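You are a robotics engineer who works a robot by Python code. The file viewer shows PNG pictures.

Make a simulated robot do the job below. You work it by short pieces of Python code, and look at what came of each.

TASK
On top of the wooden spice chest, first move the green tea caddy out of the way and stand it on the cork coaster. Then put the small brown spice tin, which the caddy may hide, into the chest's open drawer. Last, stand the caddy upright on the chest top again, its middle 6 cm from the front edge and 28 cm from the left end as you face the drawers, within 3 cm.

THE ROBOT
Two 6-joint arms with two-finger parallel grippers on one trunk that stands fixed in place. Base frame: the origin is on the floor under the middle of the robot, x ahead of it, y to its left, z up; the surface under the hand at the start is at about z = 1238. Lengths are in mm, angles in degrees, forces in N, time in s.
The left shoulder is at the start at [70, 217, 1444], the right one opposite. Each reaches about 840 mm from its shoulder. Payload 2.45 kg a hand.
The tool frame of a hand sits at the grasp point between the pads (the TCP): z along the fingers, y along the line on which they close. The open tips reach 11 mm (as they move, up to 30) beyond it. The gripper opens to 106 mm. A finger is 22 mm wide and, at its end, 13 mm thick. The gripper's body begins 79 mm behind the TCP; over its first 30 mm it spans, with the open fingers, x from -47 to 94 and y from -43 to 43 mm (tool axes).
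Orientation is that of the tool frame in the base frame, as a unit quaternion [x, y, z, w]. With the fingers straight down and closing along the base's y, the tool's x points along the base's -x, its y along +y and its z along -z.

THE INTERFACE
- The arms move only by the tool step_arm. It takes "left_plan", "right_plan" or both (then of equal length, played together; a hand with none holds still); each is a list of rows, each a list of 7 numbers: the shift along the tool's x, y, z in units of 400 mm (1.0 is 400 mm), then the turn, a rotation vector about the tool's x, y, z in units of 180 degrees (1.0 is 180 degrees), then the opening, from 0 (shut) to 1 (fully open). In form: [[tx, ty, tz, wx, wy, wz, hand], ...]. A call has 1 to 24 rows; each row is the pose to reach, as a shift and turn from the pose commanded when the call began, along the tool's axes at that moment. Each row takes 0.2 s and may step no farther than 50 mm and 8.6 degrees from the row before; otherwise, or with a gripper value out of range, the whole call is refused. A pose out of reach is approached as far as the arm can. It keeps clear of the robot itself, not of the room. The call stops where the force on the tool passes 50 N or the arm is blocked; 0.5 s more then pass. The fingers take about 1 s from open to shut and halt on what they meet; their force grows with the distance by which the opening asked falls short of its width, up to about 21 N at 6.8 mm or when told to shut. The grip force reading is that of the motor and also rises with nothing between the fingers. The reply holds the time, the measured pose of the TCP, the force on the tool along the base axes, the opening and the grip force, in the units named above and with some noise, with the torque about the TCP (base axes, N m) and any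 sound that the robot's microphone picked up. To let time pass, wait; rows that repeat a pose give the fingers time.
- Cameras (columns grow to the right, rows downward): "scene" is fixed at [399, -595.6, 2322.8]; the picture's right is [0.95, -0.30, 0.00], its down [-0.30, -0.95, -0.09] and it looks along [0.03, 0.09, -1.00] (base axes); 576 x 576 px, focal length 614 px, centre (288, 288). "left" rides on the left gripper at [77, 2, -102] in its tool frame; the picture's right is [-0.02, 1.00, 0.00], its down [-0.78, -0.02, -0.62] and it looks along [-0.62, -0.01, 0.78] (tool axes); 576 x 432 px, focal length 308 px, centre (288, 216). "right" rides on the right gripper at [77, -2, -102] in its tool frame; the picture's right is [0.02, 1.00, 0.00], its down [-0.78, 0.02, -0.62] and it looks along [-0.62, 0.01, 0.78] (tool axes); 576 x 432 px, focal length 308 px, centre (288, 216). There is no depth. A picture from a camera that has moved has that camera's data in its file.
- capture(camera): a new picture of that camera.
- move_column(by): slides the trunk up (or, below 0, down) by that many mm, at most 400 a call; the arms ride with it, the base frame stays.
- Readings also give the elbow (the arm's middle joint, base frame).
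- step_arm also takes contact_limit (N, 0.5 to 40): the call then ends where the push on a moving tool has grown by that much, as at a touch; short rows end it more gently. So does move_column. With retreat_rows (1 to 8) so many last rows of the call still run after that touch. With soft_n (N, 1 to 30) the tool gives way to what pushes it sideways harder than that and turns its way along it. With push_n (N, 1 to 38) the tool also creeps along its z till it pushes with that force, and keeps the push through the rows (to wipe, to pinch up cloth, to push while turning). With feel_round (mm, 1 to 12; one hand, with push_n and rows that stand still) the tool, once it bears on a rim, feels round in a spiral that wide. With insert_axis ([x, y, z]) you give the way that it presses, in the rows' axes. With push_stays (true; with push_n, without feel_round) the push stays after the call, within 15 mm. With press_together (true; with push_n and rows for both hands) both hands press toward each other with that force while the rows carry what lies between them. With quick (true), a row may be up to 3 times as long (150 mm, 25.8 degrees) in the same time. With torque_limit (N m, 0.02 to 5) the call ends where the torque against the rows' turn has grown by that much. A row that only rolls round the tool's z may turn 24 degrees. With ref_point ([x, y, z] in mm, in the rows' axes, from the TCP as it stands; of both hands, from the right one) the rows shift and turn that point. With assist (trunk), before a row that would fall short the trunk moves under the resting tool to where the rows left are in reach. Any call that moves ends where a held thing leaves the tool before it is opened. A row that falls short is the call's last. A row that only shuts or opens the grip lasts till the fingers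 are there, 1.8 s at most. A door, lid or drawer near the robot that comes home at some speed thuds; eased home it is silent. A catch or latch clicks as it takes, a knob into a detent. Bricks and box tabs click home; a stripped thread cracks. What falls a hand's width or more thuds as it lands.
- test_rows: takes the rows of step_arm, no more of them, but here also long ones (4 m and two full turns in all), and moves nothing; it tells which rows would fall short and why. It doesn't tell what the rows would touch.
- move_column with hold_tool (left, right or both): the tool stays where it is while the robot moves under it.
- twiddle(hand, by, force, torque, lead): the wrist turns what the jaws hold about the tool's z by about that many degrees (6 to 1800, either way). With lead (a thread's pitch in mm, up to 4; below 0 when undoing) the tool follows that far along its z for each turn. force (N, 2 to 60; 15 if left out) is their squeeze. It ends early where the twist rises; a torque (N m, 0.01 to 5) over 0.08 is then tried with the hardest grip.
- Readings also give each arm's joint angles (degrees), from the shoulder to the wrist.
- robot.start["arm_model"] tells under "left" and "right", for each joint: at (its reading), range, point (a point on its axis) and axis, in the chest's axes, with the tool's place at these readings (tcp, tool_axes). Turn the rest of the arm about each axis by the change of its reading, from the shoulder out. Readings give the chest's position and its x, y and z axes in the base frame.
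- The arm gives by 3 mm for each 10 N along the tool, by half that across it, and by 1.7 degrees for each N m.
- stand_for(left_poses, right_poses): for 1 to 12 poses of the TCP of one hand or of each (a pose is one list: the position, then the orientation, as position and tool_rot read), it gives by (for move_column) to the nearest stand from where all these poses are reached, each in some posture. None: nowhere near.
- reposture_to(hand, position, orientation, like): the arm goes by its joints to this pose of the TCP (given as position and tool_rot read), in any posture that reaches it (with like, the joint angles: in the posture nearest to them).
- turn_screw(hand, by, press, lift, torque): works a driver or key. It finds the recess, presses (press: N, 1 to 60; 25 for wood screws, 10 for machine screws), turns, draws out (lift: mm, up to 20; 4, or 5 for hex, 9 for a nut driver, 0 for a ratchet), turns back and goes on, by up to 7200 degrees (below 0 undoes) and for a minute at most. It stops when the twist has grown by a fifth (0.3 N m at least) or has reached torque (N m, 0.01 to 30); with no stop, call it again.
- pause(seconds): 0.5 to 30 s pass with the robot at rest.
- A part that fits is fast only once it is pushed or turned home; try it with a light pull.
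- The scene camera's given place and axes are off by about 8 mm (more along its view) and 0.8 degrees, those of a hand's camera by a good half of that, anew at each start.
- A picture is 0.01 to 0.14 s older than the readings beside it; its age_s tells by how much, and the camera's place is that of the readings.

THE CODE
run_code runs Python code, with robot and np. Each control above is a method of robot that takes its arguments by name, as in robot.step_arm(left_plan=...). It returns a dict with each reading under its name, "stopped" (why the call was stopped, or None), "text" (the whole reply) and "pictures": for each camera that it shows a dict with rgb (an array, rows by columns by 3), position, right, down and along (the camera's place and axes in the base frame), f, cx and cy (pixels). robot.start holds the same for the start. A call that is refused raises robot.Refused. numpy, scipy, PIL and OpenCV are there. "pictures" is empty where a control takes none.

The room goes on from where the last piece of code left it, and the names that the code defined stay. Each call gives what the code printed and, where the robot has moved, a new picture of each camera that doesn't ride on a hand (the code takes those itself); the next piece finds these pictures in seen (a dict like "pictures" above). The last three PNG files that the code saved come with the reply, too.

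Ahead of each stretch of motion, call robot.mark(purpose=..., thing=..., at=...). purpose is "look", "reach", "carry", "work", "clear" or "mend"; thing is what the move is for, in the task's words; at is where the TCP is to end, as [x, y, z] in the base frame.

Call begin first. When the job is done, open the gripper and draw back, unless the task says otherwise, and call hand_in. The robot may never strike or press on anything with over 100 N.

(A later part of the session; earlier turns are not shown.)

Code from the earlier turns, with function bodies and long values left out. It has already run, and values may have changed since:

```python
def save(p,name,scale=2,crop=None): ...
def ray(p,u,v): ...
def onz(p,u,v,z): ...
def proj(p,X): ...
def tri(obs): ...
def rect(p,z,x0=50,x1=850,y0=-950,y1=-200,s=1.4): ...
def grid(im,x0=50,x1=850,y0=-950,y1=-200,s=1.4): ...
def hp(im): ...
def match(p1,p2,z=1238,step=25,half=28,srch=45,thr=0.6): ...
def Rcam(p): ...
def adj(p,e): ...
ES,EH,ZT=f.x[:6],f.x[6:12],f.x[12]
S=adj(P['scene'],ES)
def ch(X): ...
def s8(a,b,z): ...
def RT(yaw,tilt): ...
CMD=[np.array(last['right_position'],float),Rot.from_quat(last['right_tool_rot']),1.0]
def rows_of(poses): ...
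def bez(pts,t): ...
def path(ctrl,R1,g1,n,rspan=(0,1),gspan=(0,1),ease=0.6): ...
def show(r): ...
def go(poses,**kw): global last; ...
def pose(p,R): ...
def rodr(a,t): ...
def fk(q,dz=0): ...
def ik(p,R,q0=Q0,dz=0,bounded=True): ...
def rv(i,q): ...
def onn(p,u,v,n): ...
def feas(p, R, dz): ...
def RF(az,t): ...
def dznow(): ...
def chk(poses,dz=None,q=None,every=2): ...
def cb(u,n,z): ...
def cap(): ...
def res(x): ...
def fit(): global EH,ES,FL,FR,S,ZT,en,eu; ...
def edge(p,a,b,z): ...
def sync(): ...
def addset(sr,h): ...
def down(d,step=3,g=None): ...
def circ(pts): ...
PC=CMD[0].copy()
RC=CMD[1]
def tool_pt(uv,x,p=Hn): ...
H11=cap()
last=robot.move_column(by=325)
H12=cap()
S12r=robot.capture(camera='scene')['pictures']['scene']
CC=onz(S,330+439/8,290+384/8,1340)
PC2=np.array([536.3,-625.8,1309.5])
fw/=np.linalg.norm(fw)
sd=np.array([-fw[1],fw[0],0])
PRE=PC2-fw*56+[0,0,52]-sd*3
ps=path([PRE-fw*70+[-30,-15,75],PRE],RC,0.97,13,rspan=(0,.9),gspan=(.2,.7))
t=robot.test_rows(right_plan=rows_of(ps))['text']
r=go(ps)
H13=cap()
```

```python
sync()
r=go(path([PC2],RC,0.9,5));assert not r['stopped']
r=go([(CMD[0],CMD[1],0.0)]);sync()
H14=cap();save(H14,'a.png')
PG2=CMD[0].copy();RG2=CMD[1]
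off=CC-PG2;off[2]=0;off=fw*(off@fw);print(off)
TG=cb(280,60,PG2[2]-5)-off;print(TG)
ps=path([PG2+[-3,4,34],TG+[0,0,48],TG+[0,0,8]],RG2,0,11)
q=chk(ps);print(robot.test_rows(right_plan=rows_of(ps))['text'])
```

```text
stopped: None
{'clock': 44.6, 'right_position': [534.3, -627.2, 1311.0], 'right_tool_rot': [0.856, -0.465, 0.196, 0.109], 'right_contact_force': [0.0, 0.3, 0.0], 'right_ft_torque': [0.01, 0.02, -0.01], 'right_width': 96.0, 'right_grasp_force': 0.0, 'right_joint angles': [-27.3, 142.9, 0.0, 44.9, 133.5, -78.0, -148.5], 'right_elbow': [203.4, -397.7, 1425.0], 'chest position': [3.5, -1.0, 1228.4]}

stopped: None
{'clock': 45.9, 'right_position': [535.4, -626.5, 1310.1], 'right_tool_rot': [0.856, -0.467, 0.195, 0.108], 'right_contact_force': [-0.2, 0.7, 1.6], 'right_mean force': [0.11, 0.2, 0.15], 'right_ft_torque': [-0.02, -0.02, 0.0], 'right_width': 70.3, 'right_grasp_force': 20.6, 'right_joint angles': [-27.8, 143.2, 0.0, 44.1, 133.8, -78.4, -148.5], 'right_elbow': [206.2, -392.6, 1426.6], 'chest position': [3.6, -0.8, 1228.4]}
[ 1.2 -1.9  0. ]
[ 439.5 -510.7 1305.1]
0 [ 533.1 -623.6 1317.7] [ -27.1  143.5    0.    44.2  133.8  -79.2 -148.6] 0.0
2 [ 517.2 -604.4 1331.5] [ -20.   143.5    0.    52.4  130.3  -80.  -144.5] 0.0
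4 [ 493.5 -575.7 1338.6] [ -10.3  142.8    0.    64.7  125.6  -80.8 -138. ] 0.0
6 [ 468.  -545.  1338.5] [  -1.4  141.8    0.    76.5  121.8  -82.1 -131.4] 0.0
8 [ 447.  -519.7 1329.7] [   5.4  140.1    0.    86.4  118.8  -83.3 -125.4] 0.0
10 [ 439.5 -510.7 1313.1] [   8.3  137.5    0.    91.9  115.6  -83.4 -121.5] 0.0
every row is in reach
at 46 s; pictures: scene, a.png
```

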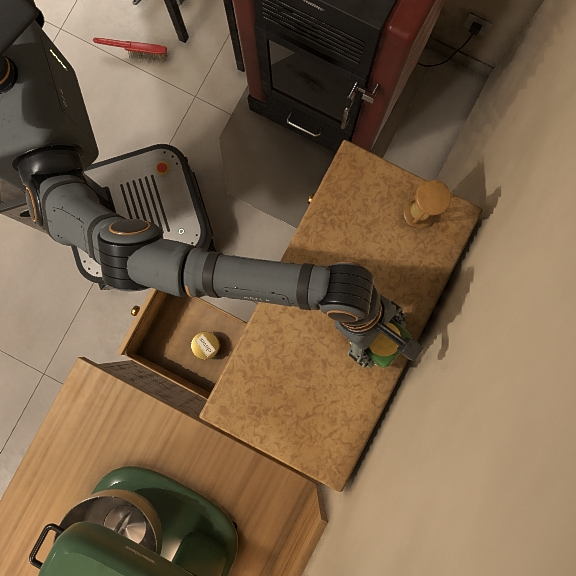

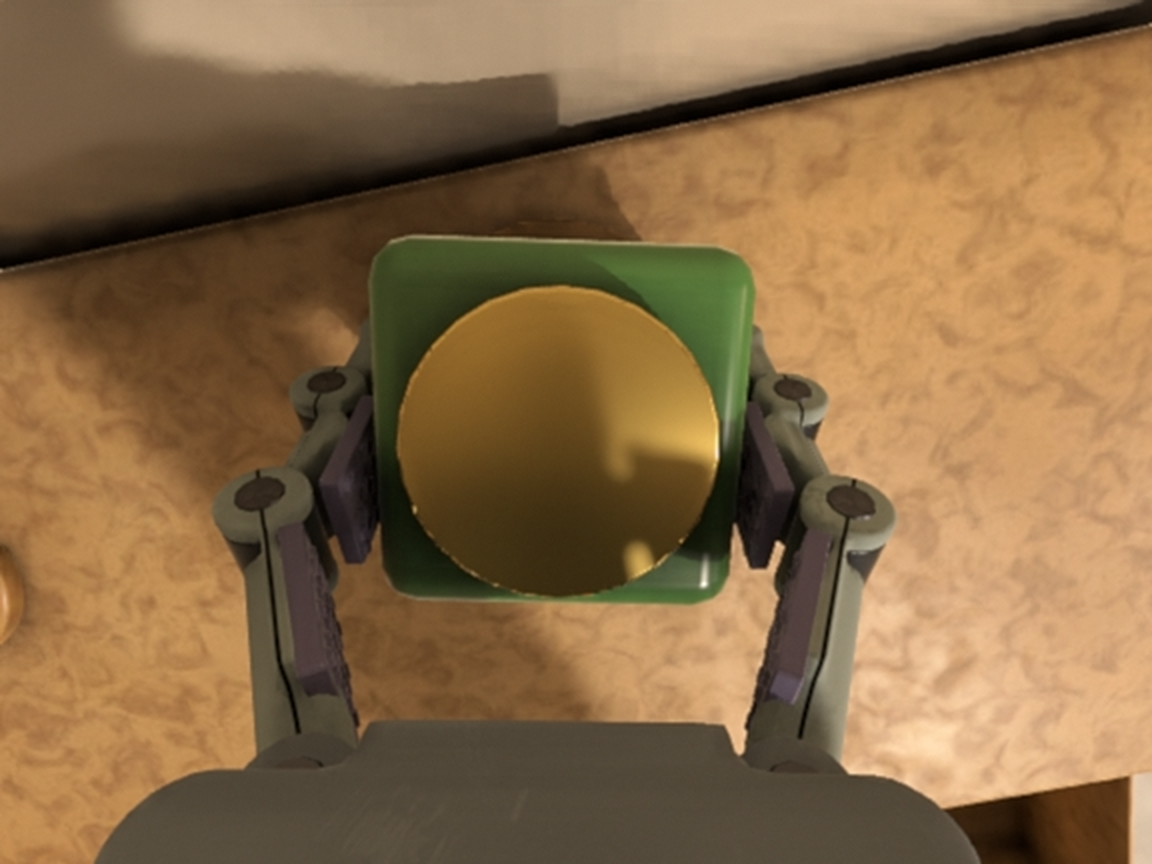

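```python
robot.mark(purpose='carry',thing='green tea caddy',at=list(map(float,TG)))
r=go(ps);assert not r['stopped'] and r['right_width']>65
r=go(down(15,2.5),contact_limit=3)
H15=cap();save(H15,'a.png');print(ch(CMD[0]+off))
PE=CMD[0].copy()
for d in ([-40,115],[-60,105],[-75,100],[-30,100]):
    END=PE+fw*d[0]+[0,0,d[1]]
    ps=path([END],CMD[1],1,6);print(d);chk(ps,every=10);print(robot.test_rows(right_plan=rows_of(ps))['text'])
```

```text
stopped: None
{'clock': 48.7, 'right_position': [438.9, -511.9, 1313.5], 'right_tool_rot': [0.856, -0.467, 0.194, 0.109], 'right_contact_force': [0.0, 0.0, -2.5], 'right_ft_torque': [0.04, 0.02, -0.01], 'right_width': 70.3, 'right_grasp_force': 21.0, 'right_joint angles': [8.0, 137.6, 0.0, 91.6, 115.7, -83.3, -121.6], 'right_elbow': [68.9, -416.0, 1453.8], 'chest position': [3.2, -1.3, 1228.4]}
clock: 50.4
left_position: [402.4, 335.9, 1214.8]
left_tool_rot: [0.0, 1.0, 0.0, -0.001]
left_contact_force: [0.4, 0.1, -0.2]
left_ft_torque: [-0.01, 0.01, 0.0]
left_width: 106.1
left_grasp_force: 0.1
left_joint angles: [4.1, 146.6, 0.0, 109.5, 145.9, -77.8, 10.8]
left_elbow: [80.7, 378.9, 1479.4]
right_position: [439.4, -511.4, 1304.0]
right_tool_rot: [0.856, -0.467, 0.194, 0.109]
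right_contact_force: [0.5, 0.4, -2.2]
right_ft_torque: [-0.01, 0.01, 0.05]
right_width: 70.3
right_grasp_force: 20.5
right_joint angles: [8.4, 136.3, 0.0, 93.1, 114.3, -83.1, -120.4]
right_elbow: [67.7, -422.4, 1445.8]
right joints allow a turn about the tool's z of: [290.0, -50.0]
trunk travel left (down, up): [-701.0, 239.0]
chest position: [3.2, -1.1, 1228.4]
chest axes: [[1.0, 0.0, -0.0022], [0.0, 1.0, 0.0006], [0.0022, -0.0006, 1.0]]
stopped in row 6 (right hand): the force on the tool changed by as much as was asked; the commanded pose now lies on the row's line, as far along as the tool got
stopped: stopped in row 6 (right hand): the force on the tool changed by as much as was asked; the commanded pose now lies on the row's line, as far along as the tool got
{'clock': 50.4, 'right_position': [439.4, -511.4, 1304.0], 'right_tool_rot': [0.856, -0.467, 0.194, 0.109], 'right_contact_force': [0.5, 0.4, -2.2], 'right_ft_torque': [-0.01, 0.01, 0.05], 'right_width': 70.3, 'right_grasp_force': 20.5, 'right_joint angles': [8.4, 136.3, 0.0, 93.1, 114.3, -83.1, -120.4], 'right_elbow': [67.7, -422.4, 1445.8], 'chest position': [3.2, -1.1, 1228.4]}
[ 280.6   60.5 1304. ]
[-40, 115]
0 [ 437.  -507.7 1316.8] [   8.7  138.1    0.    92.   116.3  -83.8 -121.6] 0.0
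3 [ 424.  -487.5 1385.8] [   9.1  147.     0.    84.6  125.9  -87.8 -128. ] 6.0
4 [ 420.1 -481.5 1406.2] [  10.9  147.     0.    83.7  126.5  -89.1 -129.4] 18.6
5 [ 417.7 -477.8 1419. ] [  12.   147.     0.    83.1  126.8  -89.8 -130.2] 26.7
right hand would fall short: row 4, 5, 6 (row 4: joint 2 at its end (1 is at the shoulder); short by 13.0 mm and 0.0 degrees; the last pose is in reach with the trunk moved by 50.0 mm; with assist the robot looks for a place from which the rows are in reach)
[-60, 105]
0 [ 435.8 -505.8 1315.7] [   9.   138.     0.    92.7  116.1  -83.9 -121.1] 0.0
3 [ 416.2 -475.6 1378.7] [  11.4  147.     0.    88.6  125.7  -87.6 -125.5] 5.1
4 [ 410.4 -466.6 1397.3] [  13.7  147.     0.    88.6  126.3  -88.9 -126.4] 17.5
5 [ 406.8 -461.  1409. ] [  15.2  147.     0.    88.6  126.7  -89.7 -127. ] 25.5
right hand would fall short: row 4, 5, 6 (row 4: joint 2 at its end (1 is at the shoulder); short by 10.0 mm and 0.0 degrees; the last pose is in reach with the trunk moved by 50.0 mm; with assist the robot looks for a place from which the rows are in reach)
[-75, 100]
0 [ 434.9 -504.4 1315.1] [   9.3  137.9    0.    93.1  116.   -83.9 -120.8] 0.0
3 [ 410.4 -466.6 1375.1] [  13.1  147.     0.    91.4  125.7  -87.6 -123.9] 5.7
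4 [ 403.2 -455.4 1392.9] [  15.9  147.     0.    91.9  126.4  -88.9 -124.5] 18.4
5 [ 398.7 -448.4 1404. ] [  17.5  147.     0.    92.2  126.9  -89.7 -124.9] 26.5
right hand would fall short: row 4, 5, 6 (row 4: joint 2 at its end (1 is at the shoulder); short by 10.0 mm and 0.0 degrees; the last pose is in reach with the trunk moved by 100.0 mm; with assist the robot looks for a place from which the rows are in reach)
[-30, 100]
0 [ 437.6 -508.6 1315.1] [   8.6  137.8    0.    92.1  116.   -83.7 -121.5] 0.0
4 [ 424.9 -489.  1392.9] [   9.   147.     0.    83.3  126.1  -88.2 -129. ] 9.5
5 [ 423.1 -486.2 1404. ] [   9.9  147.     0.    82.7  126.4  -88.9 -129.8] 16.3
right hand would fall short: row 5, 6 (row 5: joint 2 at its end (1 is at the shoulder); short by 18.0 mm and 0.0 degrees; the last pose is in reach with the trunk moved by 50.0 mm; with assist the robot looks for a place from which the rows are in reach)
at 50 s; pictures: scene, a.png
```

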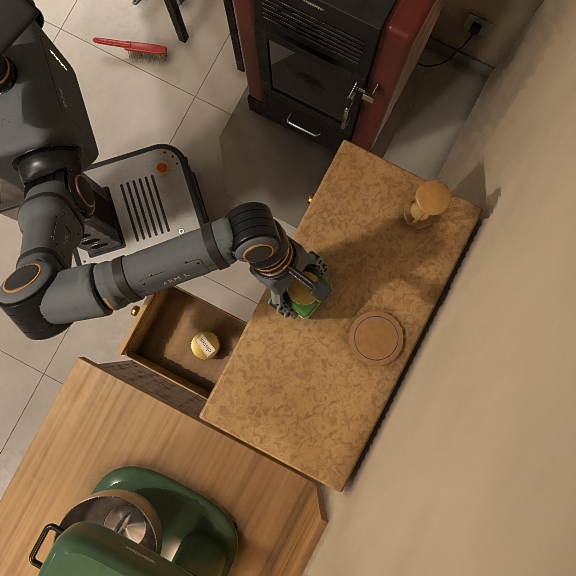

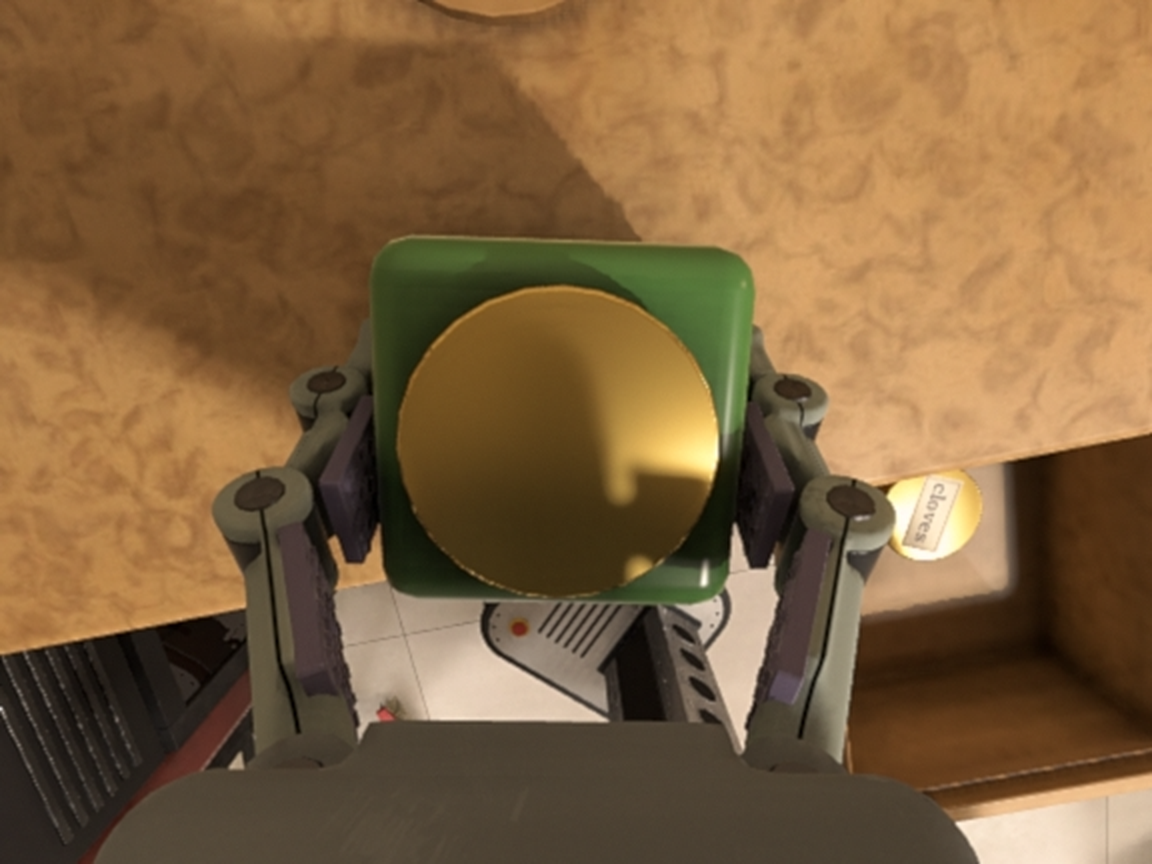

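```python
robot.mark(purpose='clear',thing='green tea caddy',at=list(map(float,PE+[0,0,170])))
r=go([(CMD[0],CMD[1],1.0)]);assert r['right_width']>100
last=robot.move_column(by=170);show(last);sync()
H16=cap();save(H16,'a.png')
S16=robot.capture(camera='scene')['pictures']['scene'];save(S16,'b.png',3,(100,120,500,510))
print('target lid px',2*proj(adj(H16,EH),cb(280,60,1335)))
```

```text
stopped: None
{'clock': 51.1, 'right_position': [438.9, -511.3, 1304.0], 'right_tool_rot': [0.855, -0.468, 0.193, 0.11], 'right_contact_force': [0.7, 0.5, -0.5], 'right_mean force': [0.08, -0.13, -1.0], 'right_ft_torque': [-0.02, 0.0, -0.01], 'right_width': 105.4, 'right_grasp_force': 0.2, 'right_joint angles': [8.4, 136.3, 0.0, 93.0, 114.3, -83.1, -120.5], 'right_elbow': [67.7, -422.4, 1445.8], 'chest position': [2.9, -0.8, 1228.4]}
stopped: None
{'clock': 53.9, 'right_position': [440.9, -511.2, 1474.8], 'right_tool_rot': [0.855, -0.468, 0.192, 0.109], 'right_contact_force': [-0.4, -0.6, -0.7], 'right_ft_torque': [-0.02, 0.03, -0.01], 'right_width': 105.4, 'right_grasp_force': 0.1, 'right_joint angles': [8.2, 136.4, 0.0, 93.0, 114.4, -83.0, -120.4], 'right_elbow': [67.8, -422.5, 1615.0], 'chest position': [3.6, -0.1, 1398.0]}
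target lid px [568.6 351.7]
at 54 s; pictures: scene, a.png, b.png
```

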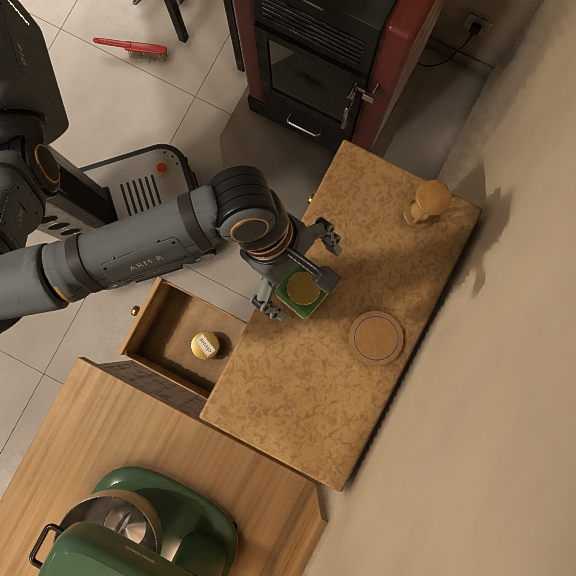

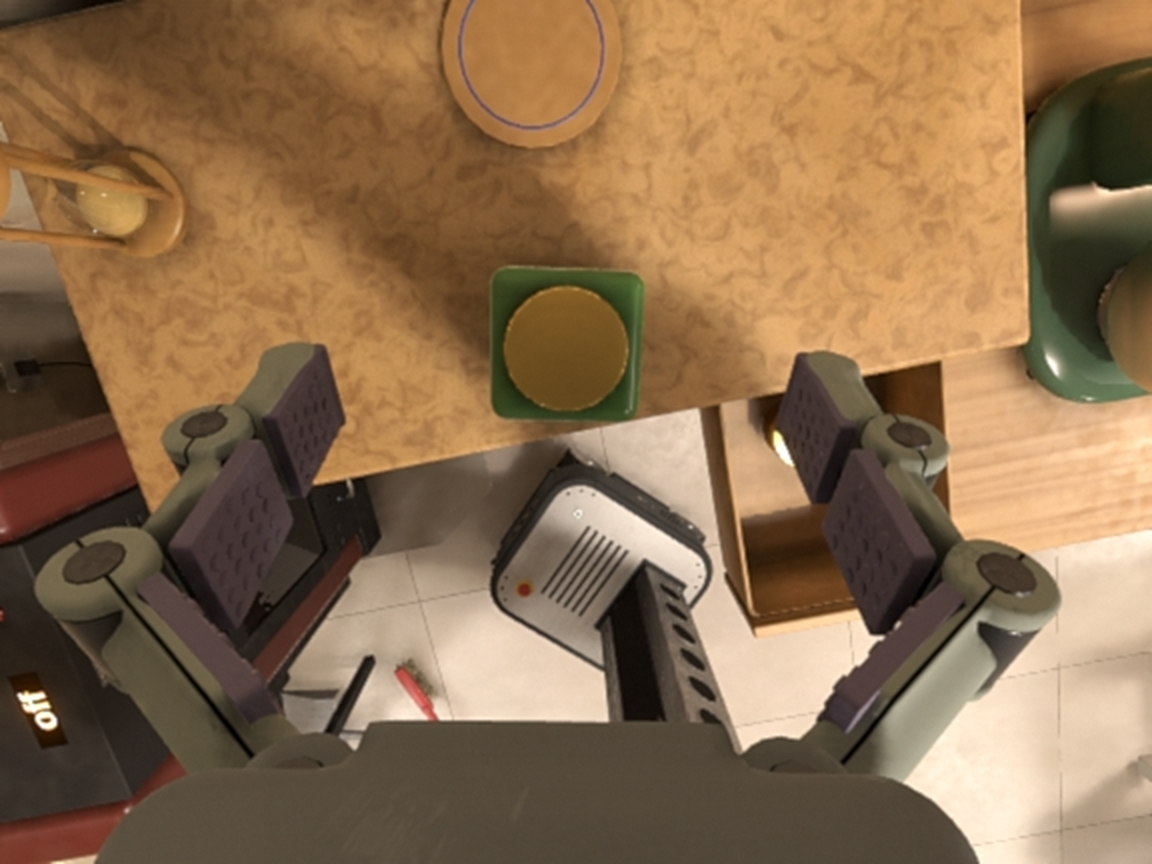

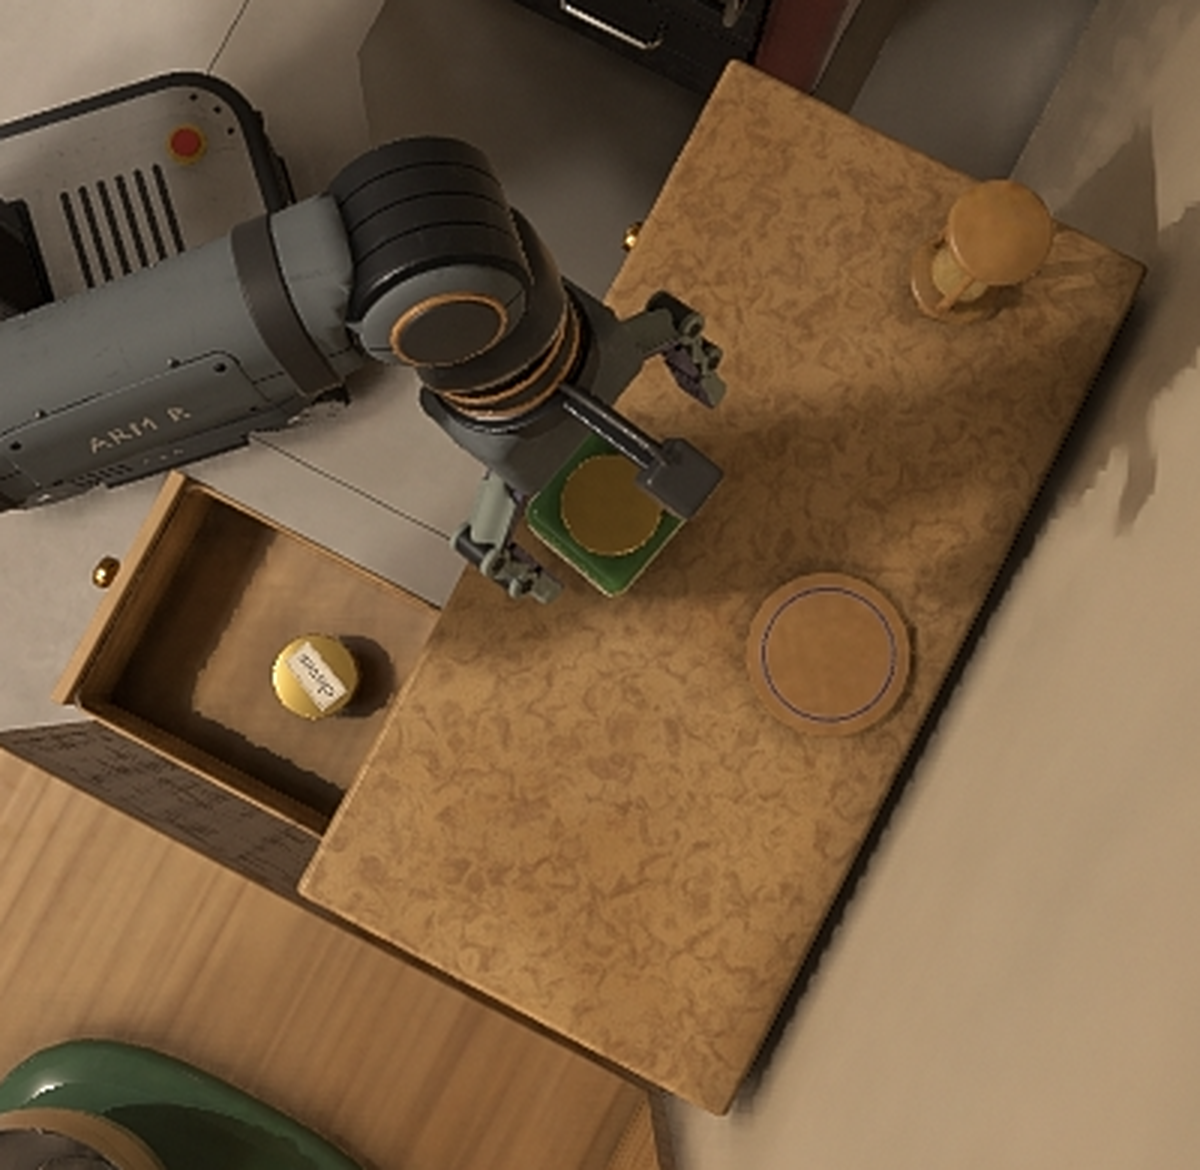

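Request:
hand_in()

```text
Handed in.
```

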